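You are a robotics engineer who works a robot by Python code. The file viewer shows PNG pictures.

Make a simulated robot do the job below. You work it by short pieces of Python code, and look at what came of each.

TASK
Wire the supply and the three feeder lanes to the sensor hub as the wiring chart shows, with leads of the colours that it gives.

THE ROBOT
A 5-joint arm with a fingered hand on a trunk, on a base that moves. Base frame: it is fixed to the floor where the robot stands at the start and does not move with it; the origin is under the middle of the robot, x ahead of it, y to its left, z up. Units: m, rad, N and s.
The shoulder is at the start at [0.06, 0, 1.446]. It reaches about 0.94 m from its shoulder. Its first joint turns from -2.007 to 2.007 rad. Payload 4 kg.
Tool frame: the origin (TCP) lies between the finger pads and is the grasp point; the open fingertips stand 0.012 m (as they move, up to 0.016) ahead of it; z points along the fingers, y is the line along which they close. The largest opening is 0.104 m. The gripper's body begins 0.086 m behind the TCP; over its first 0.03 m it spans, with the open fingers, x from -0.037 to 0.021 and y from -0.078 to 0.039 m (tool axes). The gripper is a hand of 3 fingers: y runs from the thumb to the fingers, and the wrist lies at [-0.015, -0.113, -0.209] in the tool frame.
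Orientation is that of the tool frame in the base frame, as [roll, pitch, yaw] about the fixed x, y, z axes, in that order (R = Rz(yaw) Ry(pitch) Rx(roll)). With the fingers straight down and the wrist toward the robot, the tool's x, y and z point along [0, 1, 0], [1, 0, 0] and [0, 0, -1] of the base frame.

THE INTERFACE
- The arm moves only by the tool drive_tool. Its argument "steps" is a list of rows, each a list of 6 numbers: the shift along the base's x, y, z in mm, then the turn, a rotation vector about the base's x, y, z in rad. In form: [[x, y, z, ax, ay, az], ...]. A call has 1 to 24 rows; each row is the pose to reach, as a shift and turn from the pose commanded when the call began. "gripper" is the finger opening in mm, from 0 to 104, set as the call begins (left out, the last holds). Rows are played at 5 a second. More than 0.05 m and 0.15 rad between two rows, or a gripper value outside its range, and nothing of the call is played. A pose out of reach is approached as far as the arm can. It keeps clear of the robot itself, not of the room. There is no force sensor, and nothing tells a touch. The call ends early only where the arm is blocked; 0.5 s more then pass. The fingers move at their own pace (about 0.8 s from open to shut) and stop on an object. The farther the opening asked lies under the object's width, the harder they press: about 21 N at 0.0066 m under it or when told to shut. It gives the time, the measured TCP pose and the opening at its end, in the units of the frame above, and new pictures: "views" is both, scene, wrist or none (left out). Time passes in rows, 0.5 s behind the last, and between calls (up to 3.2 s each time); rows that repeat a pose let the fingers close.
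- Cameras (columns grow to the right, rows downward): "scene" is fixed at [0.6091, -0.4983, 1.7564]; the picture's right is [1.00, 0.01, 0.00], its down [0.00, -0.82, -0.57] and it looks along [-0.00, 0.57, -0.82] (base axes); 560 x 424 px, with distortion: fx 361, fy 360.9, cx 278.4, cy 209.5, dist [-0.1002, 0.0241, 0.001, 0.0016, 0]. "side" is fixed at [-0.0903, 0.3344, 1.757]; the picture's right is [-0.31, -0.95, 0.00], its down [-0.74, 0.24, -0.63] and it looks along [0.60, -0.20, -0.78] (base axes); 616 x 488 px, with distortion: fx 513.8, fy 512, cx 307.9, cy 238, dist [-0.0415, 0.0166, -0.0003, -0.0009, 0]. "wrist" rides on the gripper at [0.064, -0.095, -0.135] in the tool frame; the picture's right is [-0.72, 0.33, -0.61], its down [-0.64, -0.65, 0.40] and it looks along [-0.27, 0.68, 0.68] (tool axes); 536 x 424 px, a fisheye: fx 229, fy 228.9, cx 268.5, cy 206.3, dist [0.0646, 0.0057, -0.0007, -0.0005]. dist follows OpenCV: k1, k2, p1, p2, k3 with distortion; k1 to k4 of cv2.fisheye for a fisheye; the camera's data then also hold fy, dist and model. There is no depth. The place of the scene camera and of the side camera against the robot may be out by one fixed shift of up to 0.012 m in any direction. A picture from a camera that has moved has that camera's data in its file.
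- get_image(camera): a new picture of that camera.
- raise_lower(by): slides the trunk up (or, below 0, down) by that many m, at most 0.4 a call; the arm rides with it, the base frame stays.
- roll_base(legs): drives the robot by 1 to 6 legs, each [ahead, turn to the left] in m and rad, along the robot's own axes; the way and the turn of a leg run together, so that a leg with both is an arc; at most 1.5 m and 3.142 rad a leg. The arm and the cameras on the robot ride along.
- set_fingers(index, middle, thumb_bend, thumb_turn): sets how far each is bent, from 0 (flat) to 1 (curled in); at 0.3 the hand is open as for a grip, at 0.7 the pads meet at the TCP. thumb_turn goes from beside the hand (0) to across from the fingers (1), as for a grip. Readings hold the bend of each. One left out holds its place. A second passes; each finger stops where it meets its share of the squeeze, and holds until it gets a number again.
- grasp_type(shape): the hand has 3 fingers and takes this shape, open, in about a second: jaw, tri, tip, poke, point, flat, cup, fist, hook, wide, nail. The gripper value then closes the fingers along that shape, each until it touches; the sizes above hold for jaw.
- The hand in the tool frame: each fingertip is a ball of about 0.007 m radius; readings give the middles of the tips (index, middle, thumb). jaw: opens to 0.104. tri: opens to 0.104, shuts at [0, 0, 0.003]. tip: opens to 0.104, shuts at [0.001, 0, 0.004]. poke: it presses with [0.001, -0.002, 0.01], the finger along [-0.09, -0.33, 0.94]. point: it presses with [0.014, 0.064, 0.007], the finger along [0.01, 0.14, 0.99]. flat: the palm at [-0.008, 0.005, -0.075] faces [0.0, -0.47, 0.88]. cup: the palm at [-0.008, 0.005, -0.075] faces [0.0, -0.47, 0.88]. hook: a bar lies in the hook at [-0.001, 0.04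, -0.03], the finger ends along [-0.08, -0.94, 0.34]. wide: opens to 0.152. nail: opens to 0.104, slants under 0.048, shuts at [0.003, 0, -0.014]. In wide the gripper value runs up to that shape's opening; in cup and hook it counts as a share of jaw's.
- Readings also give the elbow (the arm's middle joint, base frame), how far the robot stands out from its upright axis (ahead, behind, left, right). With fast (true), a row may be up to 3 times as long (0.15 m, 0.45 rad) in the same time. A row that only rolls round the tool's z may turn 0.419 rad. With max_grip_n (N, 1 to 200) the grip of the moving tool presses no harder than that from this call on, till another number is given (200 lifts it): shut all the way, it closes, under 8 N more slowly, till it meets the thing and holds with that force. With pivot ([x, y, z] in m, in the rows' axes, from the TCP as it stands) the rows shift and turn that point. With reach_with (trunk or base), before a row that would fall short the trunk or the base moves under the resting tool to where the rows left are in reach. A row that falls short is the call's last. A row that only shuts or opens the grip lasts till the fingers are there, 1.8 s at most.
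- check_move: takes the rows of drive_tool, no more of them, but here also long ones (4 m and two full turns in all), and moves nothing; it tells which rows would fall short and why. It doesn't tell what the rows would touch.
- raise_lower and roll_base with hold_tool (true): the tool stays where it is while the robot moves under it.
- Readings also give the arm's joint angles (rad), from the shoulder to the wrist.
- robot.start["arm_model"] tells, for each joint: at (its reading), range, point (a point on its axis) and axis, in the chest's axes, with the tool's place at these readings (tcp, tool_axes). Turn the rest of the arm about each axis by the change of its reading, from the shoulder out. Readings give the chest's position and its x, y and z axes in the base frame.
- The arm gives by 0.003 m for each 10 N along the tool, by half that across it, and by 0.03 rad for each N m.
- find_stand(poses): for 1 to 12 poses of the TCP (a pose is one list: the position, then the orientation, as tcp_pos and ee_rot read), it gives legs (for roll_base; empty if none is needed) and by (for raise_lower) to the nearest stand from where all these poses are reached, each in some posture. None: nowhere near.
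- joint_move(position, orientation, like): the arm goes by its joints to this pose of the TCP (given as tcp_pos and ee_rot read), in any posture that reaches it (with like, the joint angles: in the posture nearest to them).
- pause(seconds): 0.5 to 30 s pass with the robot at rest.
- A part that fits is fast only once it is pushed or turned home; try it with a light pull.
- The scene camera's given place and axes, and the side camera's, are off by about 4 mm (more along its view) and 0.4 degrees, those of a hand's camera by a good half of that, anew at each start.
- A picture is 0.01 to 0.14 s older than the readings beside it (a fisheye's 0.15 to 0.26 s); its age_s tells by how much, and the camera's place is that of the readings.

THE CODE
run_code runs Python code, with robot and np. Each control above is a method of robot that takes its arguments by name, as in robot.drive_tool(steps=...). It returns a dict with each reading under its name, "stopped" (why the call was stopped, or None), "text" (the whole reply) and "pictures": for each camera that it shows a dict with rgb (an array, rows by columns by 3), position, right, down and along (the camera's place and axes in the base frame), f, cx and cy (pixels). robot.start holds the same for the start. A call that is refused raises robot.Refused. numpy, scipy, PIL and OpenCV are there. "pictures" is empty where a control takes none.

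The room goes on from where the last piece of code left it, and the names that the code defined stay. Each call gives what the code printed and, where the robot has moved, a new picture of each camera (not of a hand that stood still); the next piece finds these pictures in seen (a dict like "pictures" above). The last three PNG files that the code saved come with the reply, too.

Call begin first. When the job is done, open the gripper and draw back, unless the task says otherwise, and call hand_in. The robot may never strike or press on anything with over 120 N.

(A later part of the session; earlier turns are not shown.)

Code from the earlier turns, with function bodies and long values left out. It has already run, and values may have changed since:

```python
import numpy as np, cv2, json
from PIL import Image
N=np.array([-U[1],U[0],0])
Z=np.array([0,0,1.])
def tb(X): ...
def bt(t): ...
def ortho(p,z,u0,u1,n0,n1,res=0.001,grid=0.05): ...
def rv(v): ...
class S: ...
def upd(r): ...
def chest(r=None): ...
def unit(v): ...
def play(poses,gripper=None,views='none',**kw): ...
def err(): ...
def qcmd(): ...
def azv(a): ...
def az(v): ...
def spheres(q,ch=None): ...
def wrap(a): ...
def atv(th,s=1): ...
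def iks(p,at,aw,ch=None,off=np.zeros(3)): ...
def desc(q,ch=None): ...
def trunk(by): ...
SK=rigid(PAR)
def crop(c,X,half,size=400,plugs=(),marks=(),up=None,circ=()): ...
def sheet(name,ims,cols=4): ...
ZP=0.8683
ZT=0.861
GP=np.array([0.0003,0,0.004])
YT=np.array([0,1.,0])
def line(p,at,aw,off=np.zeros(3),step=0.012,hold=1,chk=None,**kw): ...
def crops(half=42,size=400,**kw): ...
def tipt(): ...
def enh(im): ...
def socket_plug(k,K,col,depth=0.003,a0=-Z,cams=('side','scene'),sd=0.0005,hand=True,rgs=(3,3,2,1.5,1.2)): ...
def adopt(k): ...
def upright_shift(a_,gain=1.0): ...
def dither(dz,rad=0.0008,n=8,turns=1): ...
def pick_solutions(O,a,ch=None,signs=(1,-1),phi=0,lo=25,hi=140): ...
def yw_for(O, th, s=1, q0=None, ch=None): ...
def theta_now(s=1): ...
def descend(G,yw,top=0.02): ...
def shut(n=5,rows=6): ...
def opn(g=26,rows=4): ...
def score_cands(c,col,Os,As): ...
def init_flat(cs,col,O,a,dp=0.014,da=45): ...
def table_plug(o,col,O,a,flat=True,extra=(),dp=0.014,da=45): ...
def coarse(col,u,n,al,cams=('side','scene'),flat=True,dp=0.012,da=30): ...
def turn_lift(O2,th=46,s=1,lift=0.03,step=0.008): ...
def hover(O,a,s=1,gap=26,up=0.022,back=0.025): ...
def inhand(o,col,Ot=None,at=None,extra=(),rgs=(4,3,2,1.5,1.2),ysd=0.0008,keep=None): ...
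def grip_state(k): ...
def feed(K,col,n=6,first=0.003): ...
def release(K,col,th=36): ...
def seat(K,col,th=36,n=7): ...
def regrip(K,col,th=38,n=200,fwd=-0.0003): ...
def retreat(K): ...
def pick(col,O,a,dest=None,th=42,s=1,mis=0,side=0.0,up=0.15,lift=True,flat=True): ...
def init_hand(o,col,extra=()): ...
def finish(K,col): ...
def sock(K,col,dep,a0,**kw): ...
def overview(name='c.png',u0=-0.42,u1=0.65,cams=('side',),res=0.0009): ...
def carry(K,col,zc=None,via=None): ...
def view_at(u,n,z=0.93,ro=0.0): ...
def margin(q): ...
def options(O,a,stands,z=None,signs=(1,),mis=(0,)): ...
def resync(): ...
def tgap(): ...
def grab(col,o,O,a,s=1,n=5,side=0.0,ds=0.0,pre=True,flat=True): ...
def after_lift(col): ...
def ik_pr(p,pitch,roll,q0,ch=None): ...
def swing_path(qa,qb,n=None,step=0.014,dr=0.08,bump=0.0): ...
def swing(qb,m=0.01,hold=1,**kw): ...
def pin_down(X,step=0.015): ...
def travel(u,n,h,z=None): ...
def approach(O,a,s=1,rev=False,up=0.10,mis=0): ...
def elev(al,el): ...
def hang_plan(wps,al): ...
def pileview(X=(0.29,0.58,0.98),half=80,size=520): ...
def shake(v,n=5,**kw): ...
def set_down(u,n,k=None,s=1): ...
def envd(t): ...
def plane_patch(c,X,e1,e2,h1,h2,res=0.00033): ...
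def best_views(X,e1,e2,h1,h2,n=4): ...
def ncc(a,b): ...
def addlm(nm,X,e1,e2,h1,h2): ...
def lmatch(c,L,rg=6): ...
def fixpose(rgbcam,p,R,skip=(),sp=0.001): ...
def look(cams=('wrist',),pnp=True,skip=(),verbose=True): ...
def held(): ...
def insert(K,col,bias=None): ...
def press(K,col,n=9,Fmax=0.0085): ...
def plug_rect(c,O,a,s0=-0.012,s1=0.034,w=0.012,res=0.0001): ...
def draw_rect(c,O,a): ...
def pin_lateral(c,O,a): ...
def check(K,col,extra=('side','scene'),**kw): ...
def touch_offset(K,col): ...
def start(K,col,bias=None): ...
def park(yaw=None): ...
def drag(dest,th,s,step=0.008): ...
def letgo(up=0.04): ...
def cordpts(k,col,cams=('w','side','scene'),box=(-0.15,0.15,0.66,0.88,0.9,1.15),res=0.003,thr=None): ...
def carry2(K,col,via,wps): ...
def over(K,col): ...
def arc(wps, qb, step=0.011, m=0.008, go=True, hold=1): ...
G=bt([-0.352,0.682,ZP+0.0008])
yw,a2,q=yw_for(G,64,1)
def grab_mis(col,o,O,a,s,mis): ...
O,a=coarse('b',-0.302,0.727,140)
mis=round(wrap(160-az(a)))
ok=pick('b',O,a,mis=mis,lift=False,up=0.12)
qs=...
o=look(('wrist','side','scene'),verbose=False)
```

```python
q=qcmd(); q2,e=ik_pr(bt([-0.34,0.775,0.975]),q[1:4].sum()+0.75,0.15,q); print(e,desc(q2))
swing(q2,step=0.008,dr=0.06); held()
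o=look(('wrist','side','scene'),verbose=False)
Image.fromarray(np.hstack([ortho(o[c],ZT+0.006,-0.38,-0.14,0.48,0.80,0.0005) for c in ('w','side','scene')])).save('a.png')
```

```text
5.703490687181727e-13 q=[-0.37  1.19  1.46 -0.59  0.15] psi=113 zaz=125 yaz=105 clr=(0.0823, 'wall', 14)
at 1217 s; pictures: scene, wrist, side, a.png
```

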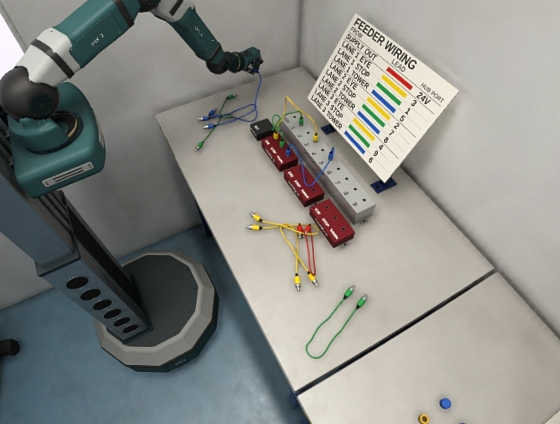

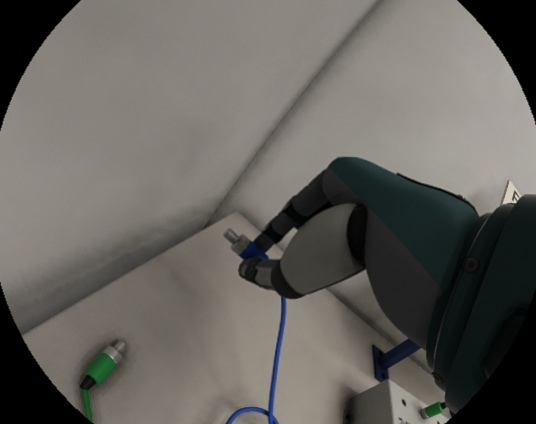

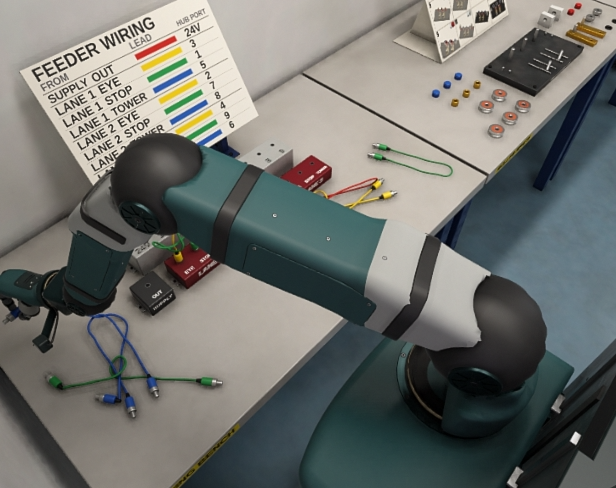

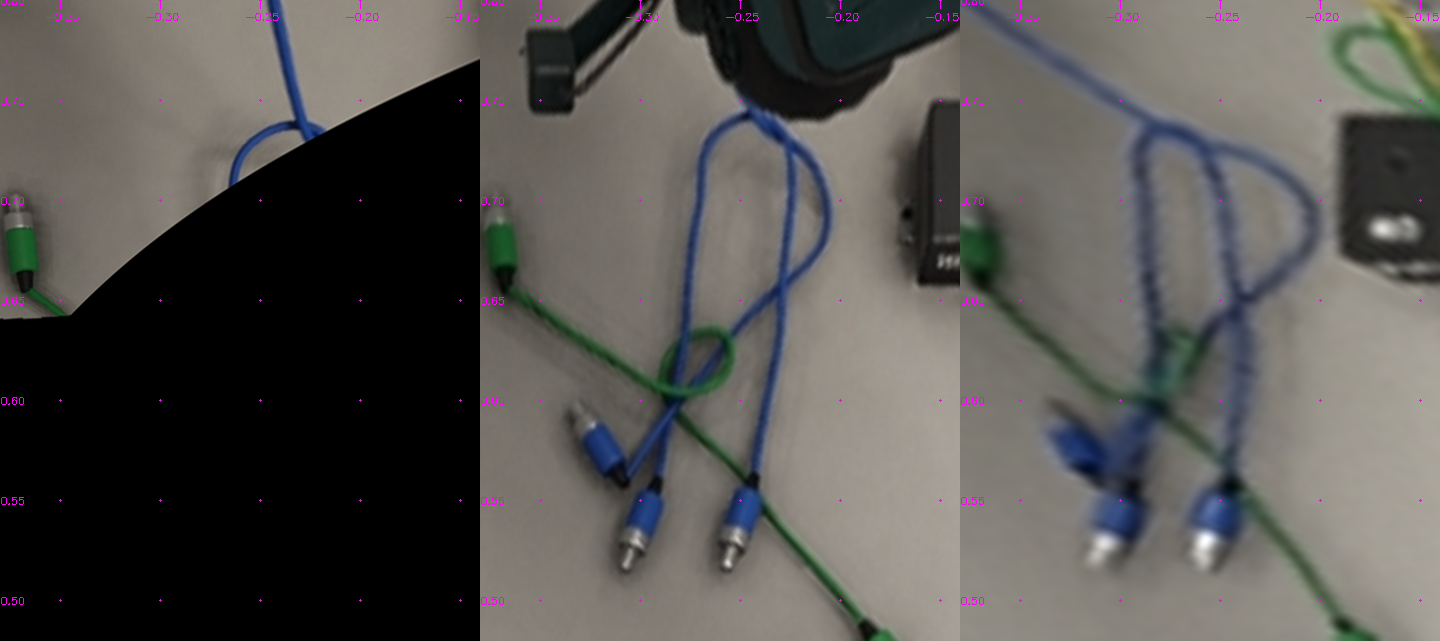

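```python
def views3(u0=-0.38,u1=-0.14,n0=0.48,n1=0.80,cams=('side','scene'),name='a.png',res=0.0005):
    o=look(tuple(('wrist' if c=='w' else c) for c in cams)+(() if 'w' in cams else ('wrist',)),verbose=False)
    Image.fromarray(np.hstack([ortho(o[c],ZT+0.006,u0,u1,n0,n1,res) for c in cams])).save(name); return o
qb=qs[1]; print(desc(qb))
arc([(-0.325,0.71,1.04,0.4),(-0.30,0.64,1.10,1.0)],qb,step=0.008,m=0.05); held()
Image.fromarray(np.hstack(pileview((-0.27,0.64,0.95),95,700))).save('a.png')
```

```text
q=[-0.32  1.12  1.85 -1.54  0.71] psi=110 zaz=135 yaz=65 clr=(0.147, 'wall', 14)
arc 24 (0.0844, 'wall', 14) margin 0.28
at 1223 s; pictures: scene, wrist, side, a.png
```

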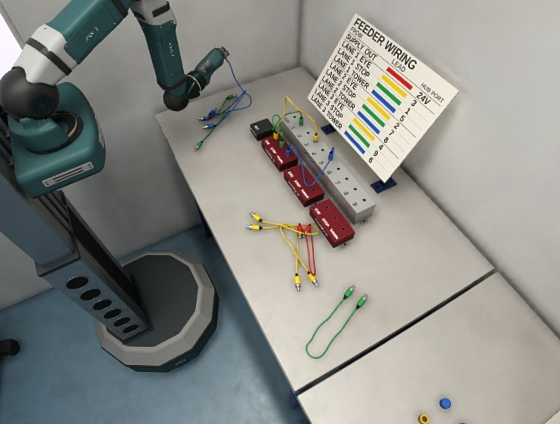

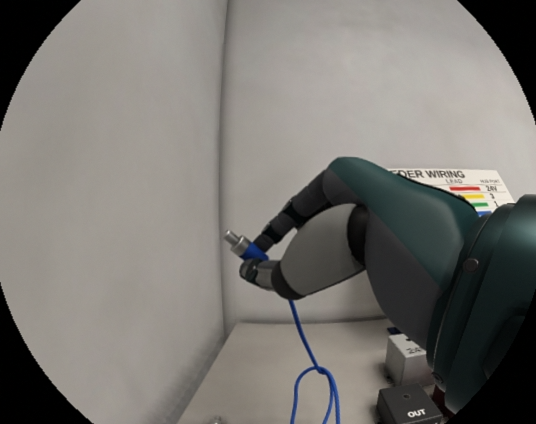

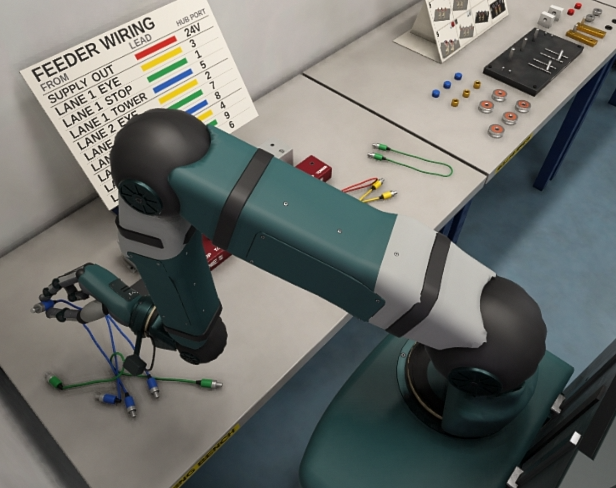

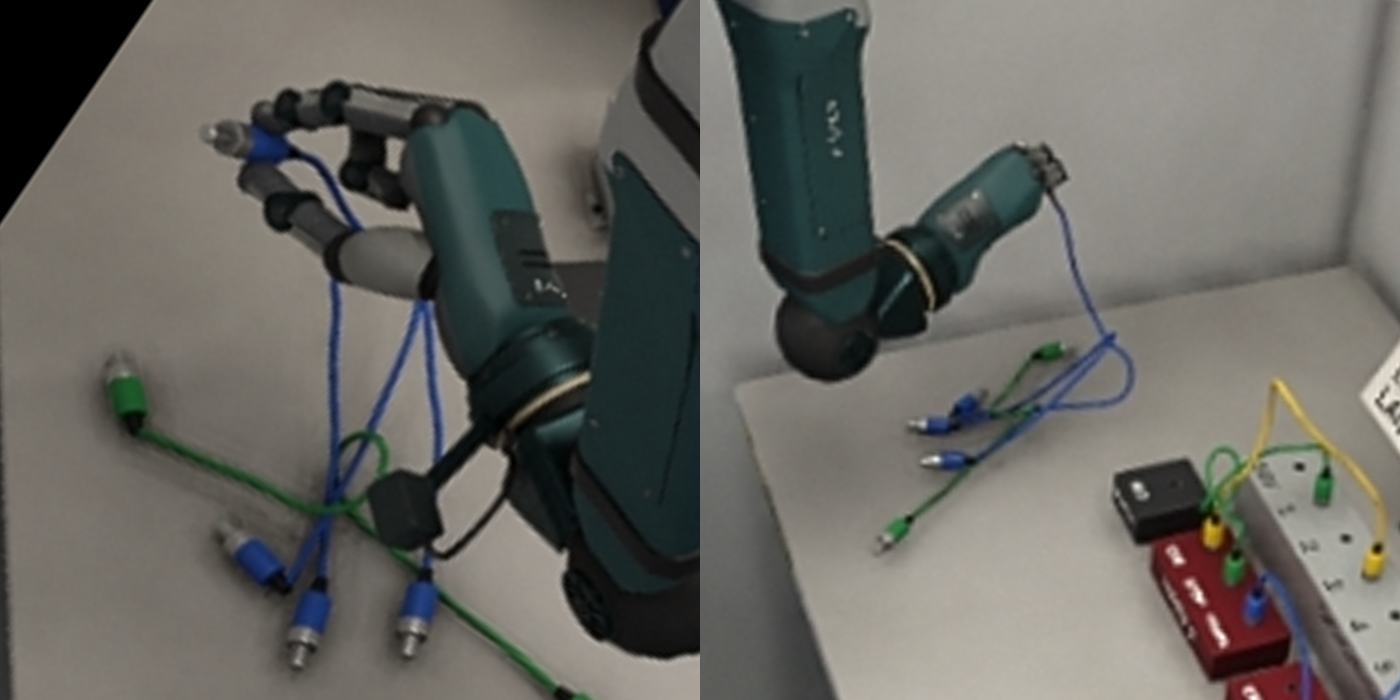

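```python
def wz(o,box=(250,280,420,424),k=4): return cv2.resize(o['w']['rgb'][box[1]:box[3],box[0]:box[2]],None,fx=k,fy=k,interpolation=cv2.INTER_CUBIC)
o1=look(verbose=False)
shake(Z*0.012+N*-0.012,5)
o2=look(verbose=False)
sheet('b.png',[wz(o1),wz(o2)],2)
Image.fromarray(np.hstack(pileview((-0.27,0.64,0.95),95,700))).save('a.png')
```

```text
at 1227 s; pictures: scene, wrist, side, b.png, a.png
```

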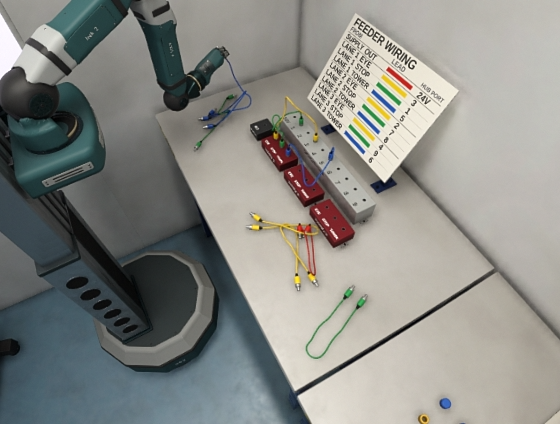

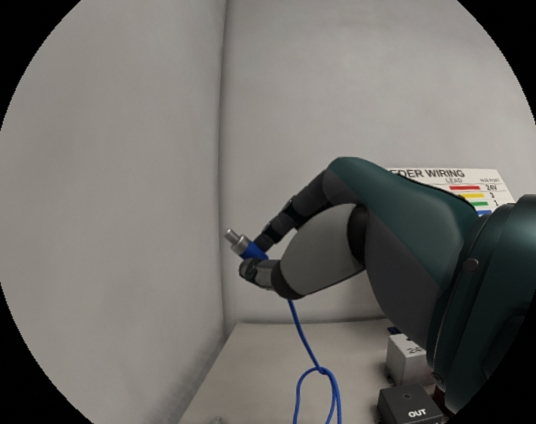

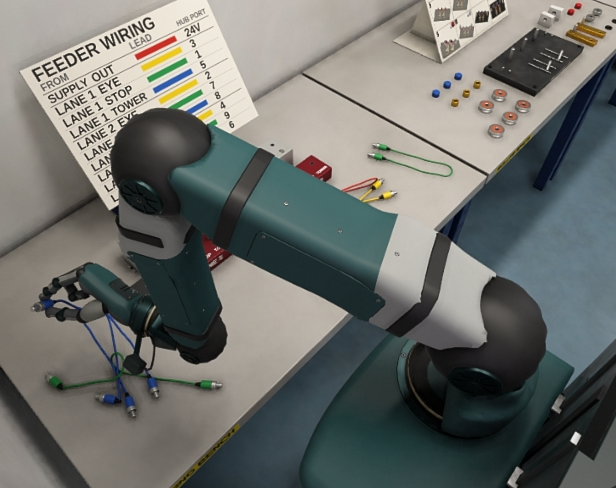

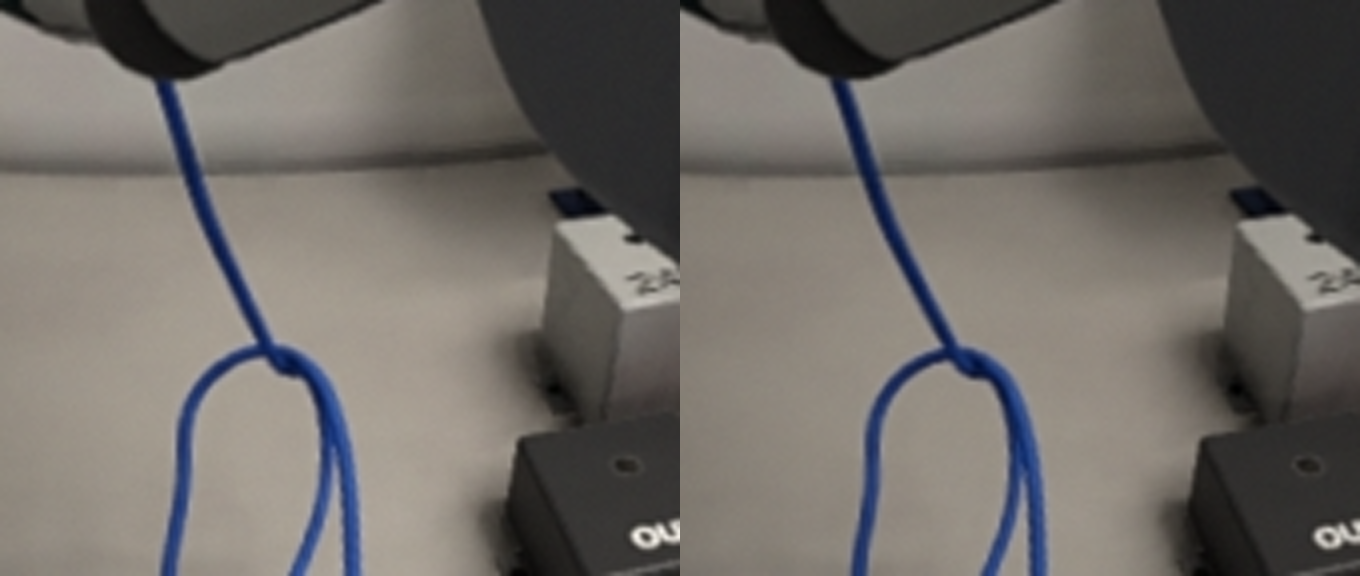

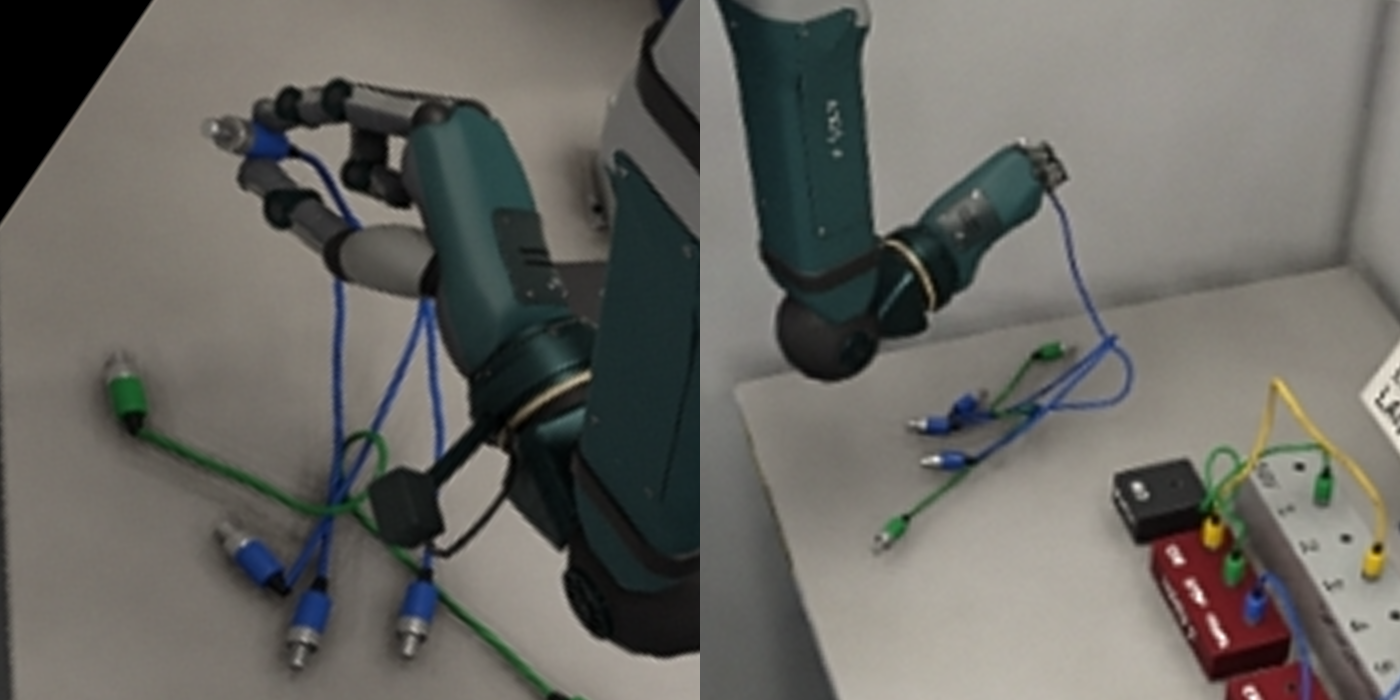

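```python
qb=hang_plan([(-0.285,0.585,1.12,65)],200)[0]
arc([(-0.285,0.585,1.12,1.0)],qb,step=0.008,m=0.05); held()
ims=[pileview((-0.27,0.62,0.98),95,500)[1]]
for i in range(2):
    trunk(0.04); held(); ims.append(pileview((-0.27,0.62,0.98),95,500)[1])
sheet('a.png',ims,3)
```

```text
(-0.285, 0.585, 1.12, 65) e 0.0000 margin 0.19 q=[-0.38  1.02  2.28 -1.81  1.06] psi=113 zaz=146 yaz=62 clr=(0.1626, 'wall', 3)
arc 8 (0.1462, 'wall', 3) margin 0.20
trunk [0.0328, 0.0601, 1.3552] (array([ 0.3,  0.2, -0.6]), array([ 0.005, -0.001,  0.   ]))
trunk [0.0344, 0.0599, 1.3932] (array([-0.4,  0.2,  1.2]), array([ 0.005, -0.001,  0.   ]))
at 1232 s; pictures: scene, wrist, side, a.png
```

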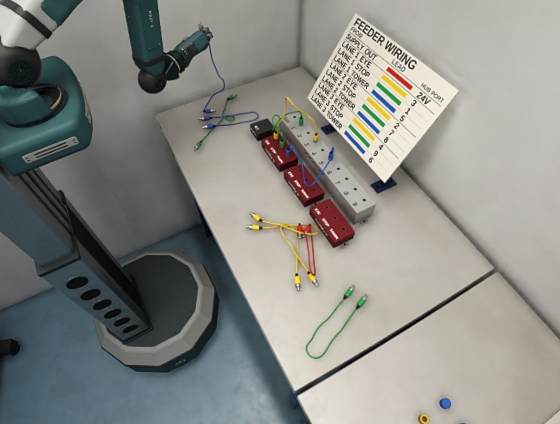

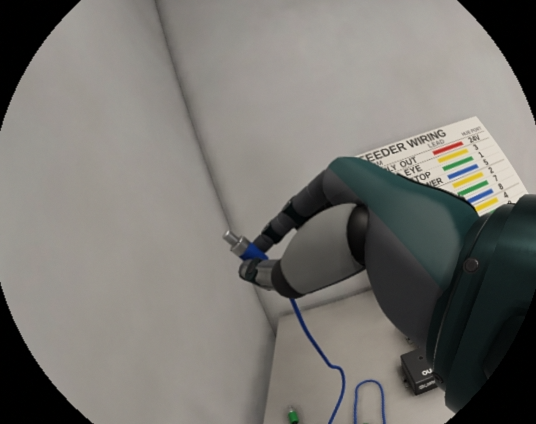

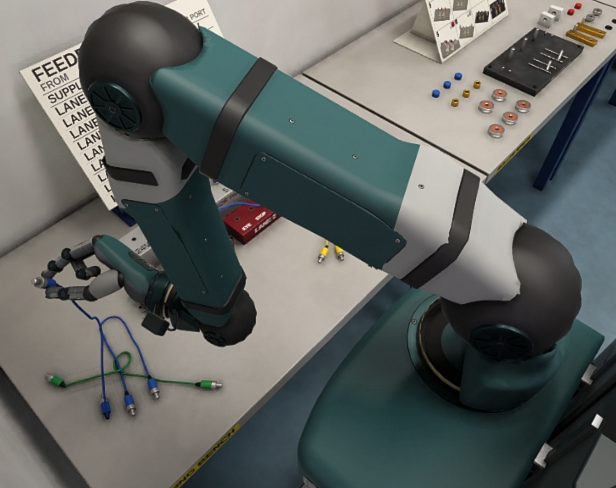

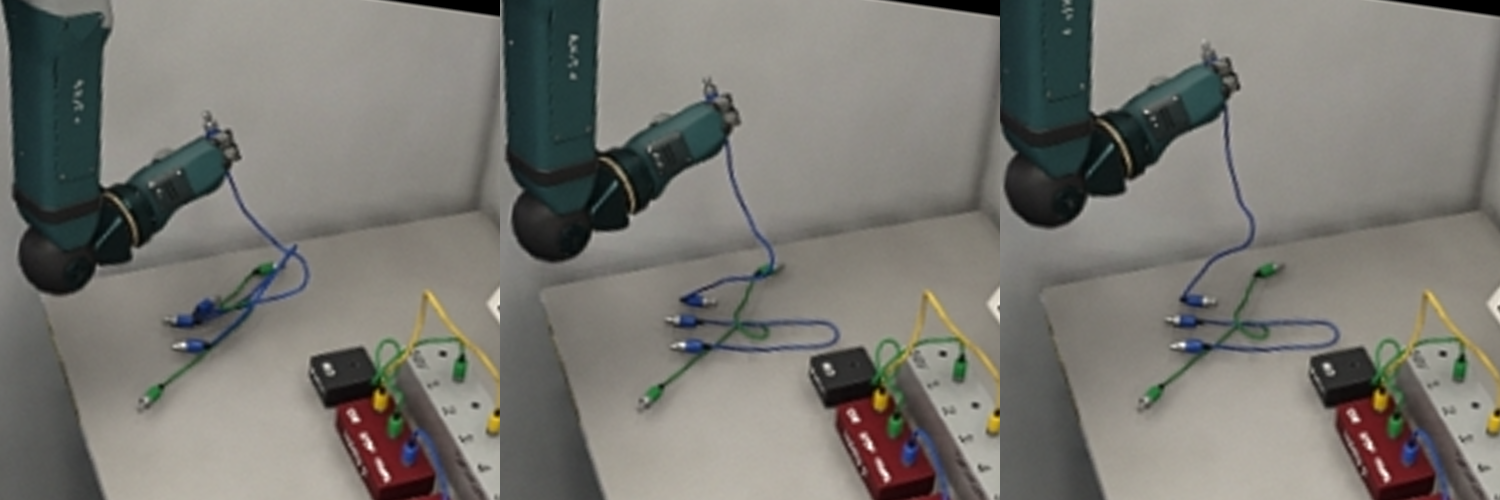

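```python
ims=[]
for i in range(2):
    trunk(0.06); held(); ims.append(pileview((-0.28,0.58,1.05),110,600)[1])
sheet('a.png',ims,2); print(tb(S.pc))
```

```text
trunk [0.0336, 0.0602, 1.455] (array([ 0.4, -0. ,  0.2]), array([ 0.005, -0.001,  0.   ]))
trunk [0.0336, 0.0603, 1.4758] (array([ -0.6,  -0.7, -38.2]), array([ 0.005, -0.001,  0.   ]))
[-0.285  0.585  1.32 ]
at 1235 s; pictures: scene, wrist, side, a.png
```

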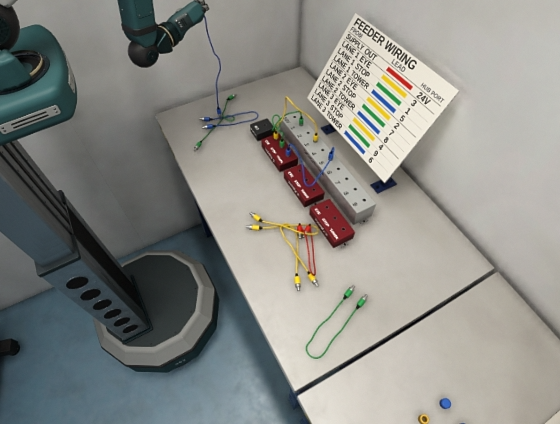

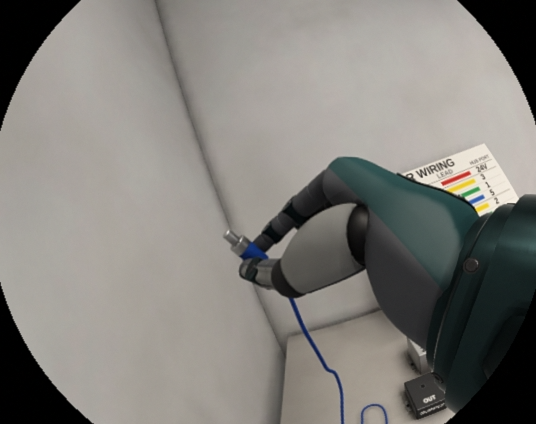

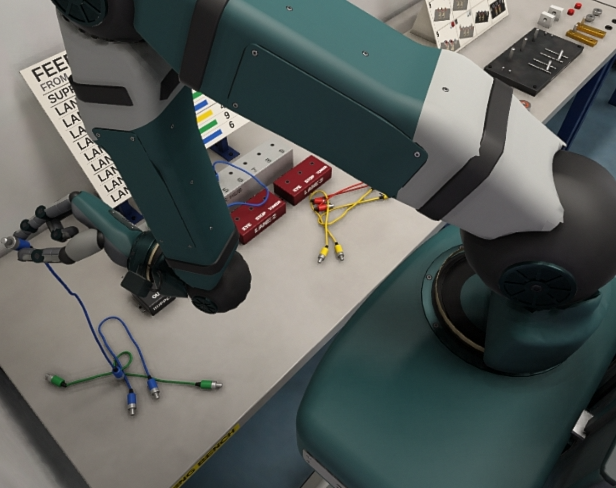

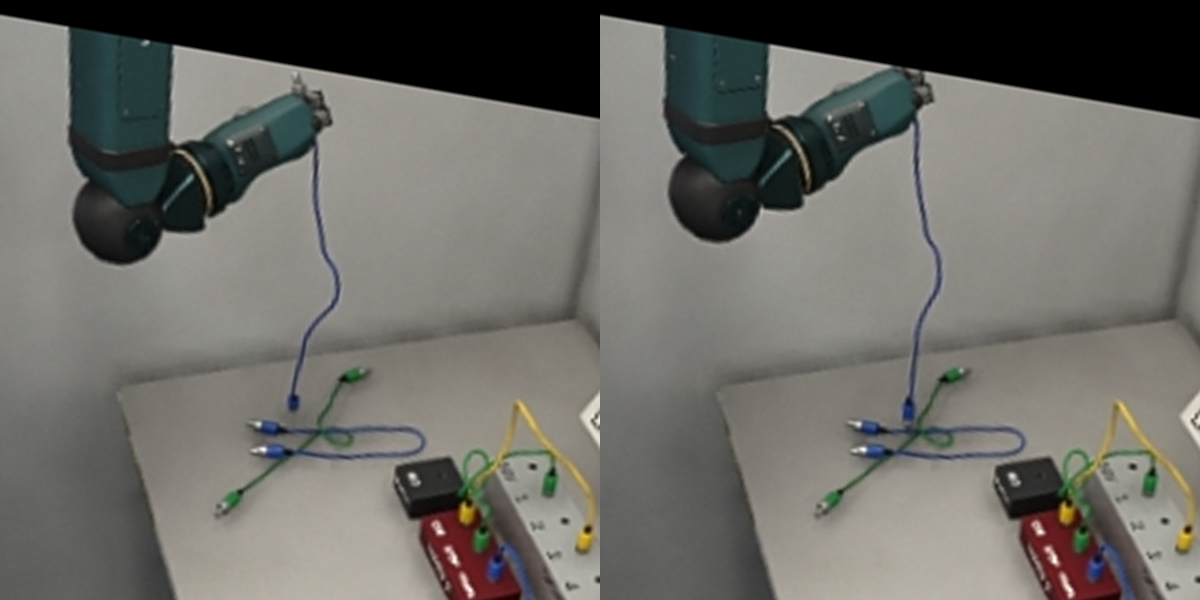

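```python
S.pc=S.pc-Z*0.038; resync()
def trunk(by):
    z0=chest()[0][2]; by=min(by,1.47-z0)
    r=upd(robot.raise_lower(by=float(by))); S.pc=S.pc+Z*by; print('trunk',r['chest position'],err()); return r
qb=qcmd()
arc([(-0.285,0.585,1.315,0),(-0.115,0.56,1.315,0)],qb,step=0.008,m=0.05,hold=8); held()
Image.fromarray(np.hstack(pileview((-0.11,0.56,1.0),110,600))).save('a.png'); print(desc(qcmd()))
```

```text
resync [-0.8  0.  -0.3] [ 5.2 -1.2  0.5]
Traceback (most recent call last):
  File "code125", line 6, in <module>
    arc([(-0.285,0.585,1.315,0),(-0.115,0.56,1.315,0)],qb,step=0.008,m=0.05,hold=8); held()
    ~~~^^^^^^^^^^^^^^^^^^^^^^^^^^^^^^^^^^^^^^^^^^^^^^^^^^^^^^^^^^^^^^^^^^^^^^^^^^^^
  File "code115", line 7, in arc
    f=i/n; v=A+(B-A)*(ta+(tb_-ta)*f); q,e=ik_pr(pa+(pb-pa)*f,v[0],v[1],q); assert e<5e-4,('arc',w,i,e,q); qs.append(q)
                                                                                  ^^^^^^
AssertionError: ('arc', (-0.115, 0.56, 1.315, 0), 22, np.float64(0.005807439631389834), array([-0.0593,  0.9448,  2.5424, -2.0058,  1.061 ]))
at 1239 s; pictures: scene, wrist, side
```

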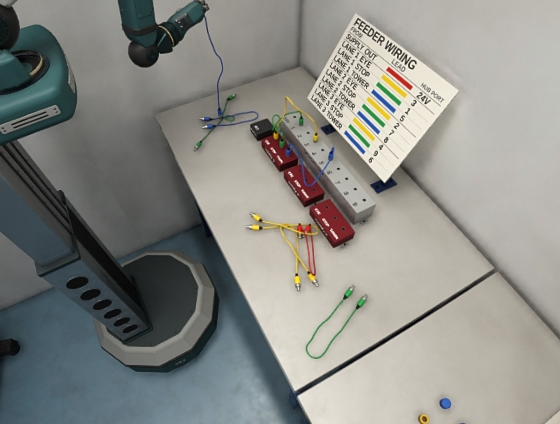

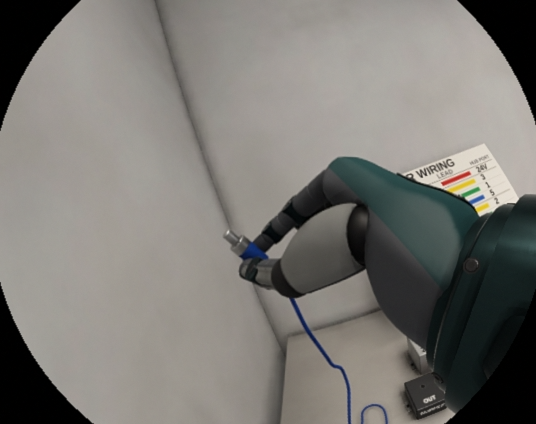

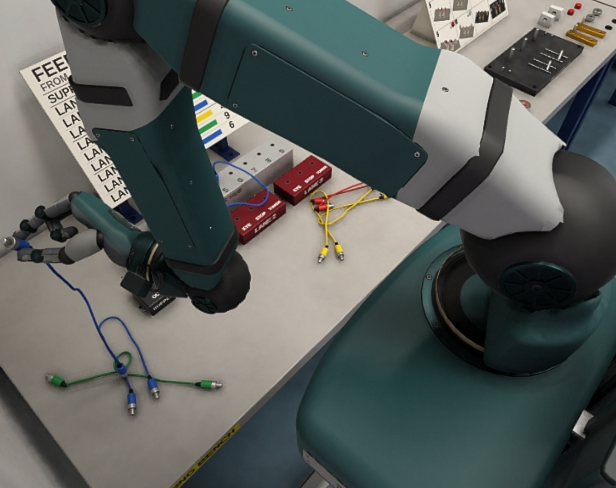

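```python
def qpr(pitch,roll): return np.array([0,pitch,0,0,roll])
arc([(-0.285,0.585,1.315,0.2),(-0.11,0.555,1.315,1)],qpr(1.85,1.06),step=0.008,m=0.05,hold=8); held()
Image.fromarray(np.hstack(pileview((-0.11,0.56,1.0),110,600))).save('a.png'); print(desc(qcmd()))
```

```text
Traceback (most recent call last):
  File "code126", line 2, in <module>
    arc([(-0.285,0.585,1.315,0.2),(-0.11,0.555,1.315,1)],qpr(1.85,1.06),step=0.008,m=0.05,hold=8); held()
    ~~~^^^^^^^^^^^^^^^^^^^^^^^^^^^^^^^^^^^^^^^^^^^^^^^^^^^^^^^^^^^^^^^^^^^^^^^^^^^^^^^^^^^^^^^^^^
  File "code115", line 7, in arc
    f=i/n; v=A+(B-A)*(ta+(tb_-ta)*f); q,e=ik_pr(pa+(pb-pa)*f,v[0],v[1],q); assert e<5e-4,('arc',w,i,e,q); qs.append(q)
                                                                                  ^^^^^^
AssertionError: ('arc', (-0.11, 0.555, 1.315, 1), 14, np.float64(0.004424410650660943), array([-0.1949,  0.6972,  2.5656, -1.5282,  1.0603]))
at 1239 s; pictures: none, as the robot has not moved
```

```python
for X in [(-0.11,0.555,1.315),(-0.11,0.59,1.315),(-0.11,0.61,1.315),(-0.11,0.56,1.27)]:
    for pt in (1.5,1.65,1.8,2.0,2.3):
        q,e=ik_pr(bt(X),pt,1.06,qcmd()); print(X,pt,'%.4f'%e,'%.2f'%margin(q),np.round(q,2))
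```

```text
(-0.11, 0.555, 1.315) 1.5 0.0001 0.00 [-0.05  0.93  2.57 -2.    1.06]
(-0.11, 0.555, 1.315) 1.65 0.0206 0.00 [-0.05  0.82  2.57 -1.74  1.06]
(-0.11, 0.555, 1.315) 1.8 0.0326 0.00 [-0.05  0.69  2.57 -1.45  1.06]
(-0.11, 0.555, 1.315) 2.0 0.0329 0.00 [-0.05  0.49  2.57 -1.05  1.06]
(-0.11, 0.555, 1.315) 2.3 0.0010 0.00 [-0.05  0.24  2.57 -0.5   1.06]
(-0.11, 0.59, 1.315) 1.5 0.0000 0.09 [-0.04  0.91  2.48 -1.89  1.06]
(-0.11, 0.59, 1.315) 1.65 0.0000 0.03 [-0.04  0.77  2.54 -1.66  1.06]
(-0.11, 0.59, 1.315) 1.8 0.0011 0.00 [-0.04  0.63  2.57 -1.39  1.06]
(-0.11, 0.59, 1.315) 2.0 0.0000 0.00 [-0.04  0.46  2.56 -1.02  1.06]
(-0.11, 0.59, 1.315) 2.3 0.0000 0.11 [-0.04  0.3   2.46 -0.46  1.06]
(-0.11, 0.61, 1.315) 1.5 0.0000 0.14 [-0.04  0.9   2.43 -1.83  1.06]
(-0.11, 0.61, 1.315) 1.65 0.0000 0.08 [-0.04  0.77  2.48 -1.6   1.06]
(-0.11, 0.61, 1.315) 1.8 0.0000 0.05 [-0.04  0.63  2.51 -1.34  1.06]
(-0.11, 0.61, 1.315) 2.0 0.0000 0.06 [-0.04  0.48  2.5  -0.98  1.06]
(-0.11, 0.61, 1.315) 2.3 0.0000 0.17 [-0.04  0.33  2.4  -0.43  1.06]
(-0.11, 0.56, 1.27) 1.5 0.0552 -0.05 [-0.05  1.1   2.46 -2.06  1.06]
(-0.11, 0.56, 1.27) 1.65 0.0000 0.03 [-0.05  0.97  2.53 -1.85  1.06]
(-0.11, 0.56, 1.27) 1.8 0.0058 0.00 [-0.05  0.83  2.57 -1.6   1.06]
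(-0.11, 0.56, 1.27) 2.0 0.0134 0.00 [-0.05  0.65  2.57 -1.22  1.06]
(-0.11, 0.56, 1.27) 2.3 0.0000 0.02 [-0.05  0.41  2.54 -0.66  1.06]
at 1239 s; pictures: none, as the robot has not moved
```

```python
arc([(-0.285,0.585,1.315,0.2),(-0.11,0.59,1.315,1)],qpr(1.55,1.06),step=0.008,m=0.05,hold=10); held()
ims=[pileview((-0.08,0.58,1.0),110,500)[1]]
arc([(-0.11,0.585,1.27,0.3),(-0.07,0.585,1.22,0.7),(0.0,0.59,1.14,1)],qpr(1.95,0.9),step=0.008,m=0.05); held()
ims.append(pileview((-0.08,0.58,1.0),110,500)[1])
trunk(-0.08); held(); ims.append(pileview((-0.08,0.58,1.0),110,500)[1])
sheet('a.png',ims,3); print(desc(qcmd()),tb(S.pc))
```

```text
arc 27 (0.1576, 'wall', 3) margin 0.06
arc 29 (0.239, 'plugs', 2) margin 0.07
trunk [0.0332, 0.0603, 1.3975] (array([-0.9,  0.2, -0. ]), array([-0.004,  0.006, -0.001]))
q=[ 0.19  1.13  2.3  -1.48  0.9 ] psi=81 zaz=119 yaz=41 clr=(0.1693, 'plugs', 2) [0.   0.59 1.06]
at 1257 s; pictures: scene, wrist, side, a.png
```

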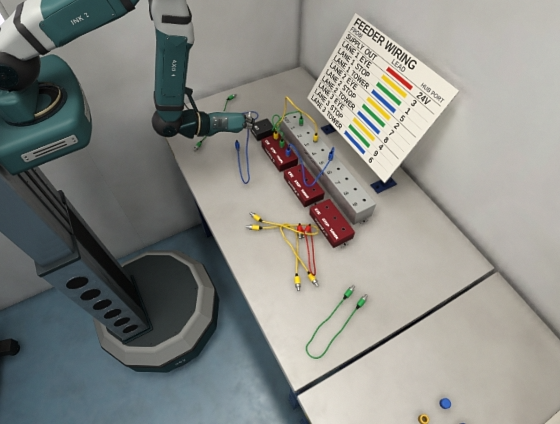

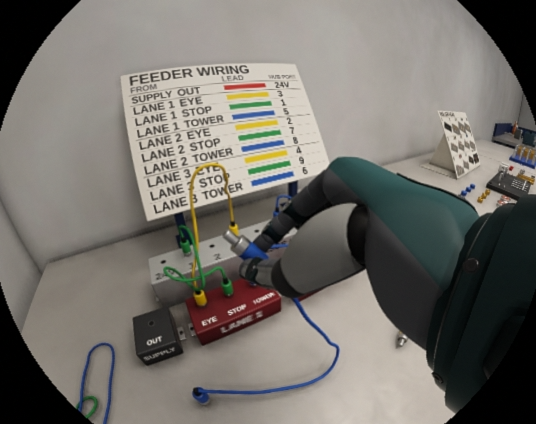

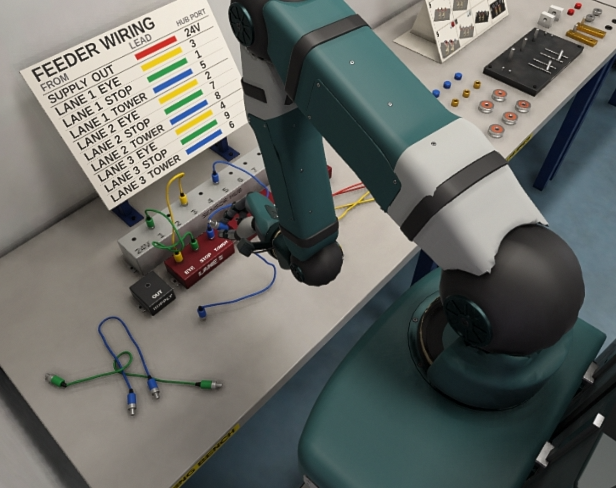

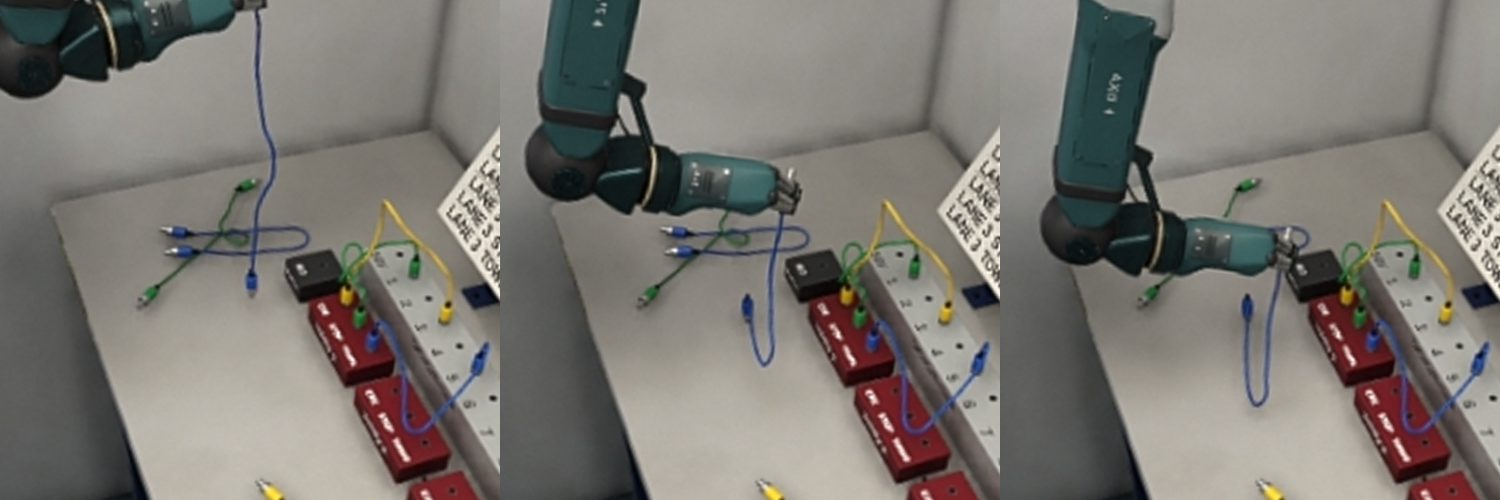

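```python
trunk(-0.08); held()
G=bt([0.04,0.60,ZP+0.02]); sols=pick_solutions(G,azv(178),signs=(1,),lo=60,hi=125); sols=[s_ for s_ in sols if s_[2][3]<0.5]; print([(round(s_[1]),desc(s_[2])) for s_ in sols])
arc([(0.02,0.595,0.96,0.7),(0.04,0.60,0.905,1)],sols[0][2],step=0.008,m=0.02); held()
k=look(('wrist','side','scene')); init_hand(k,'b'); inhand(k,'b',extra=('side','scene'),rgs=(5,4,3,2,1.5)); S.ims=crops(size=300)
set_down(0.04,0.60,k)
turn_lift(bt([0.04,0.605,0]),42,1); held(); after_lift('b'); sheet('a.png',S.ims,6)
```

```text
trunk [0.0334, 0.0584, 1.3191] (array([-0.7, -0.4,  0.6]), array([-0.004,  0.006, -0.001]))
[(96, "q=[ 0.2   1.06  2.02 -0.59 -0.18] psi=80 zaz=-2 yaz=88 clr=(0.022, 'lanes', 2)")]
arc 19 (0.0283, 'lanes', 2) margin 0.26
pnp 9 bad [] true-cmd [ 0.4 -0.1 -0. ]
inhand O [ 2.1 -1.2  5.7] th 90.5 ay 2.5 tip [29.5  0.   5.5] fwd 1.8 gap 0.0068 {'rms': 0.23, 'n': [54, 0, 44], 'sd': array([0.29, 0.13, 0.4 ])}
lifted gap 0.0072 theta 42
pnp 22 bad ['t2'] true-cmd [0.3 0.3 0.1]
inhand O [ 0.4 -0.9  5. ] th 49.1 ay -4.3 tip [21.1 -3.  22.9] fwd 1.1 gap 0.0072 {'rms': 0.28, 'n': [47, 35, 44], 'sd': array([0.3 , 0.1 , 0.36])}
at 1275 s; pictures: scene, wrist, side, a.png
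```

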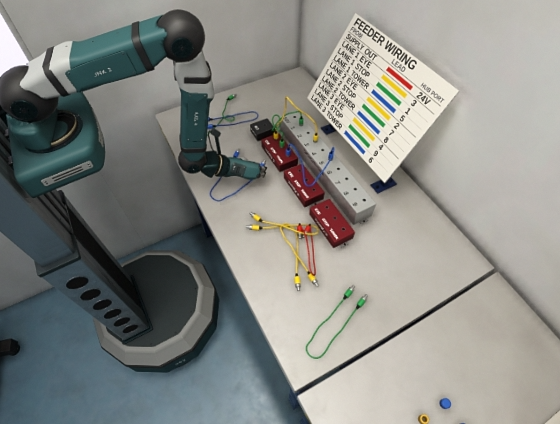

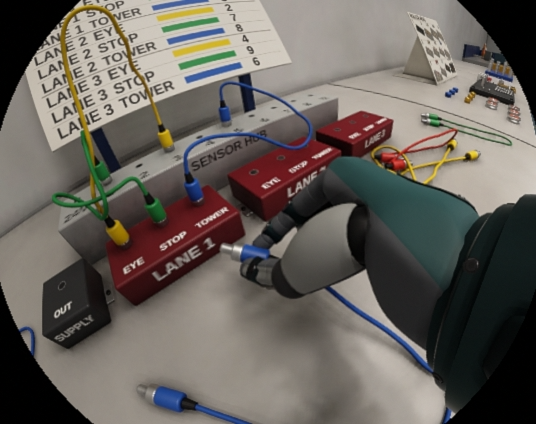

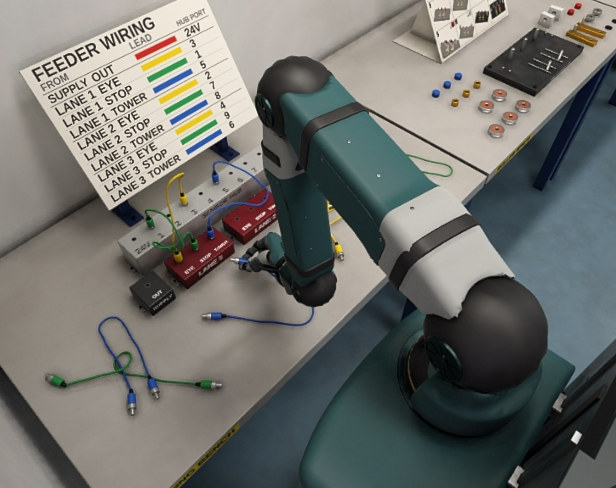

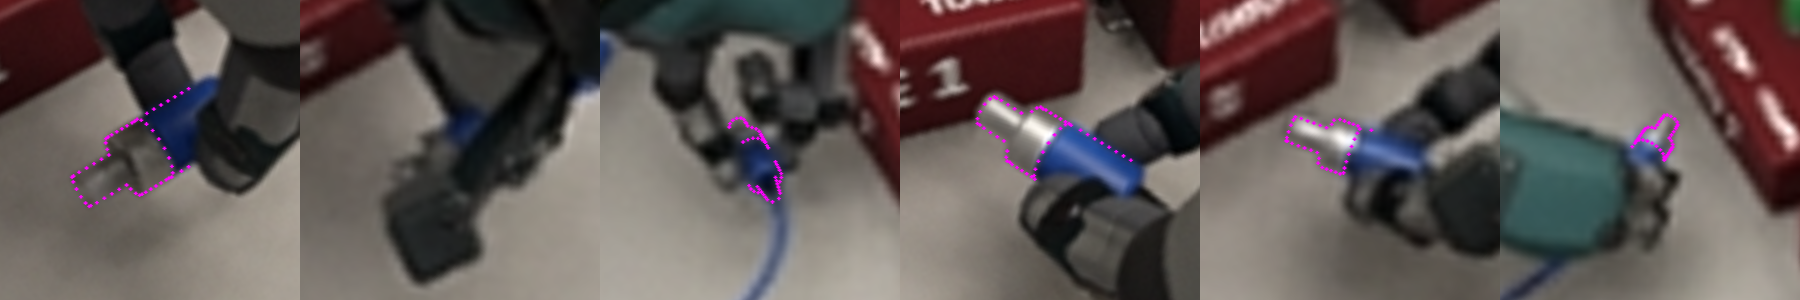

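```python
k=look(('wrist','side','scene'),verbose=False)
P=cordpts(k,'b',cams=('w','scene'),box=(0.02,0.26,0.64,0.86,0.905,1.08),res=0.002)
def clus(P,r=0.012):
    out=[]; P=P.copy()
    while len(P):
        d=np.linalg.norm(P-P[0],axis=1); m=P[d<r].mean(0); d=np.linalg.norm(P-m,axis=1)<r*1.3; out.append((np.round(P[d].mean(0),3).tolist(),int(d.sum()))); P=P[~d]
    return out
for c in clus(P): print(c)
K='2T'
for th in (S.at,atv(36)):
    for q in [q for q in iks(SK[K]+Z*0.003,th,-Z,None,tipt()) if q[3]<0.5]: print(desc(q),margin(q))
X,Rr=spheres(q); print(np.c_[np.round(tb(X),3),Rr][:15])
```

```text
([0.037, 0.702, 0.916], 888)
([0.036, 0.72, 0.91], 84)
([0.039, 0.704, 0.935], 146)
([0.042, 0.723, 0.929], 299)
([0.044, 0.732, 0.909], 268)
([0.047, 0.708, 0.953], 369)
([0.051, 0.721, 0.947], 79)
([0.047, 0.73, 0.923], 4)
([0.061, 0.699, 0.961], 215)
([0.051, 0.726, 0.909], 7)
([0.067, 0.712, 0.955], 189)
([0.076, 0.681, 0.966], 262)
([0.082, 0.706, 0.956], 186)
([0.081, 0.683, 0.984], 237)
([0.092, 0.711, 0.95], 96)
([0.086, 0.673, 0.963], 96)
([0.087, 0.684, 1.003], 226)
([0.088, 0.699, 0.977], 370)
([0.095, 0.833, 0.907], 260)
([0.088, 0.683, 0.958], 2)
([0.091, 0.695, 0.996], 12)
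([0.098, 0.667, 0.993], 443)
([0.099, 0.676, 1.012], 260)
([0.095, 0.704, 0.959], 24)
([0.1, 0.798, 1.007], 281)
([0.106, 0.706, 0.947], 189)
([0.107, 0.821, 0.911], 409)
([0.107, 0.663, 0.998], 82)
([0.108, 0.686, 1.0], 372)
([0.103, 0.814, 1.005], 161)
([0.113, 0.693, 0.982], 383)
([0.113, 0.83, 0.908], 49)
([0.114, 0.66, 0.993], 29)
([0.119, 0.775, 1.054], 463)
([0.121, 0.792, 1.055], 200)
([0.122, 0.811, 0.912], 406)
([0.121, 0.704, 0.94], 142)
([0.112, 0.798, 1.011], 1)
([0.124, 0.853, 0.999], 358)
([0.124, 0.687, 0.991], 121)
([0.121, 0.7, 0.972], 13)
([0.126, 0.818, 0.907], 29)
([0.134, 0.767, 1.054], 253)
([0.137, 0.785, 1.055], 413)
([0.136, 0.798, 0.945], 947)
([0.136, 0.795, 0.913], 271)
([0.141, 0.85, 1.0], 386)
([0.141, 0.687, 0.98], 141)
([0.139, 0.799, 0.97], 271)
([0.14, 0.805, 0.934], 148)
([0.142, 0.806, 0.952], 37)
([0.139, 0.786, 0.956], 5)
([0.152, 0.855, 0.997], 166)
([0.147, 0.775, 0.914], 218)
([0.149, 0.79, 0.985], 207)
([0.146, 0.776, 1.055], 56)
([0.151, 0.686, 0.972], 25)
([0.148, 0.788, 1.058], 2)
([0.148, 0.8, 0.943], 1)
([0.159, 0.754, 0.911], 405)
([0.163, 0.776, 0.983], 818)
([0.162, 0.849, 1.001], 310)
([0.162, 0.781, 1.006], 166)
([0.165, 0.817, 1.056], 262)
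([0.163, 0.774, 0.955], 506)
([0.169, 0.774, 0.97], 372)
([0.166, 0.735, 0.908], 221)
([0.17, 0.772, 0.991], 72)
([0.174, 0.853, 0.998], 311)
([0.164, 0.788, 0.958], 4)
([0.173, 0.72, 0.906], 16)
([0.178, 0.757, 0.969], 150)
([0.173, 0.779, 0.984], 19)
([0.183, 0.847, 1.002], 177)
([0.175, 0.825, 1.055], 10)
([0.187, 0.738, 0.96], 205)
([0.193, 0.853, 0.998], 324)
([0.192, 0.72, 0.949], 250)
([0.196, 0.708, 0.94], 131)
([0.204, 0.85, 1.0], 202)
([0.211, 0.856, 0.996], 105)
q=[ 0.37  1.19  1.75 -0.87 -1.03] psi=71 zaz=28 yaz=114 clr=(0.028, 'hub', 2) 0.8126229259124018
q=[ 0.38  1.13  1.67 -0.52 -0.88] psi=70 zaz=18 yaz=108 clr=(0.0205, 'hub', 2) 0.8954112855064631
[[0.195 0.724 0.929 0.008]
 [0.206 0.691 0.929 0.008]
 [0.18  0.732 0.946 0.01 ]
 [0.197 0.675 0.948 0.011]
 [0.165 0.736 0.964 0.011]
 [0.187 0.73  0.963 0.011]
 [0.181 0.697 0.975 0.008]
 [0.184 0.66  0.966 0.015]
 [0.168 0.65  0.99  0.02 ]
 [0.155 0.719 0.996 0.027]
 [0.152 0.682 1.017 0.03 ]
 [0.15  0.644 1.039 0.035]
 [0.145 0.611 1.068 0.042]
 [0.128 0.566 1.109 0.046]
 [0.098 0.57  1.008 0.026]]
at 1275 s; pictures: scene, wrist, side
```

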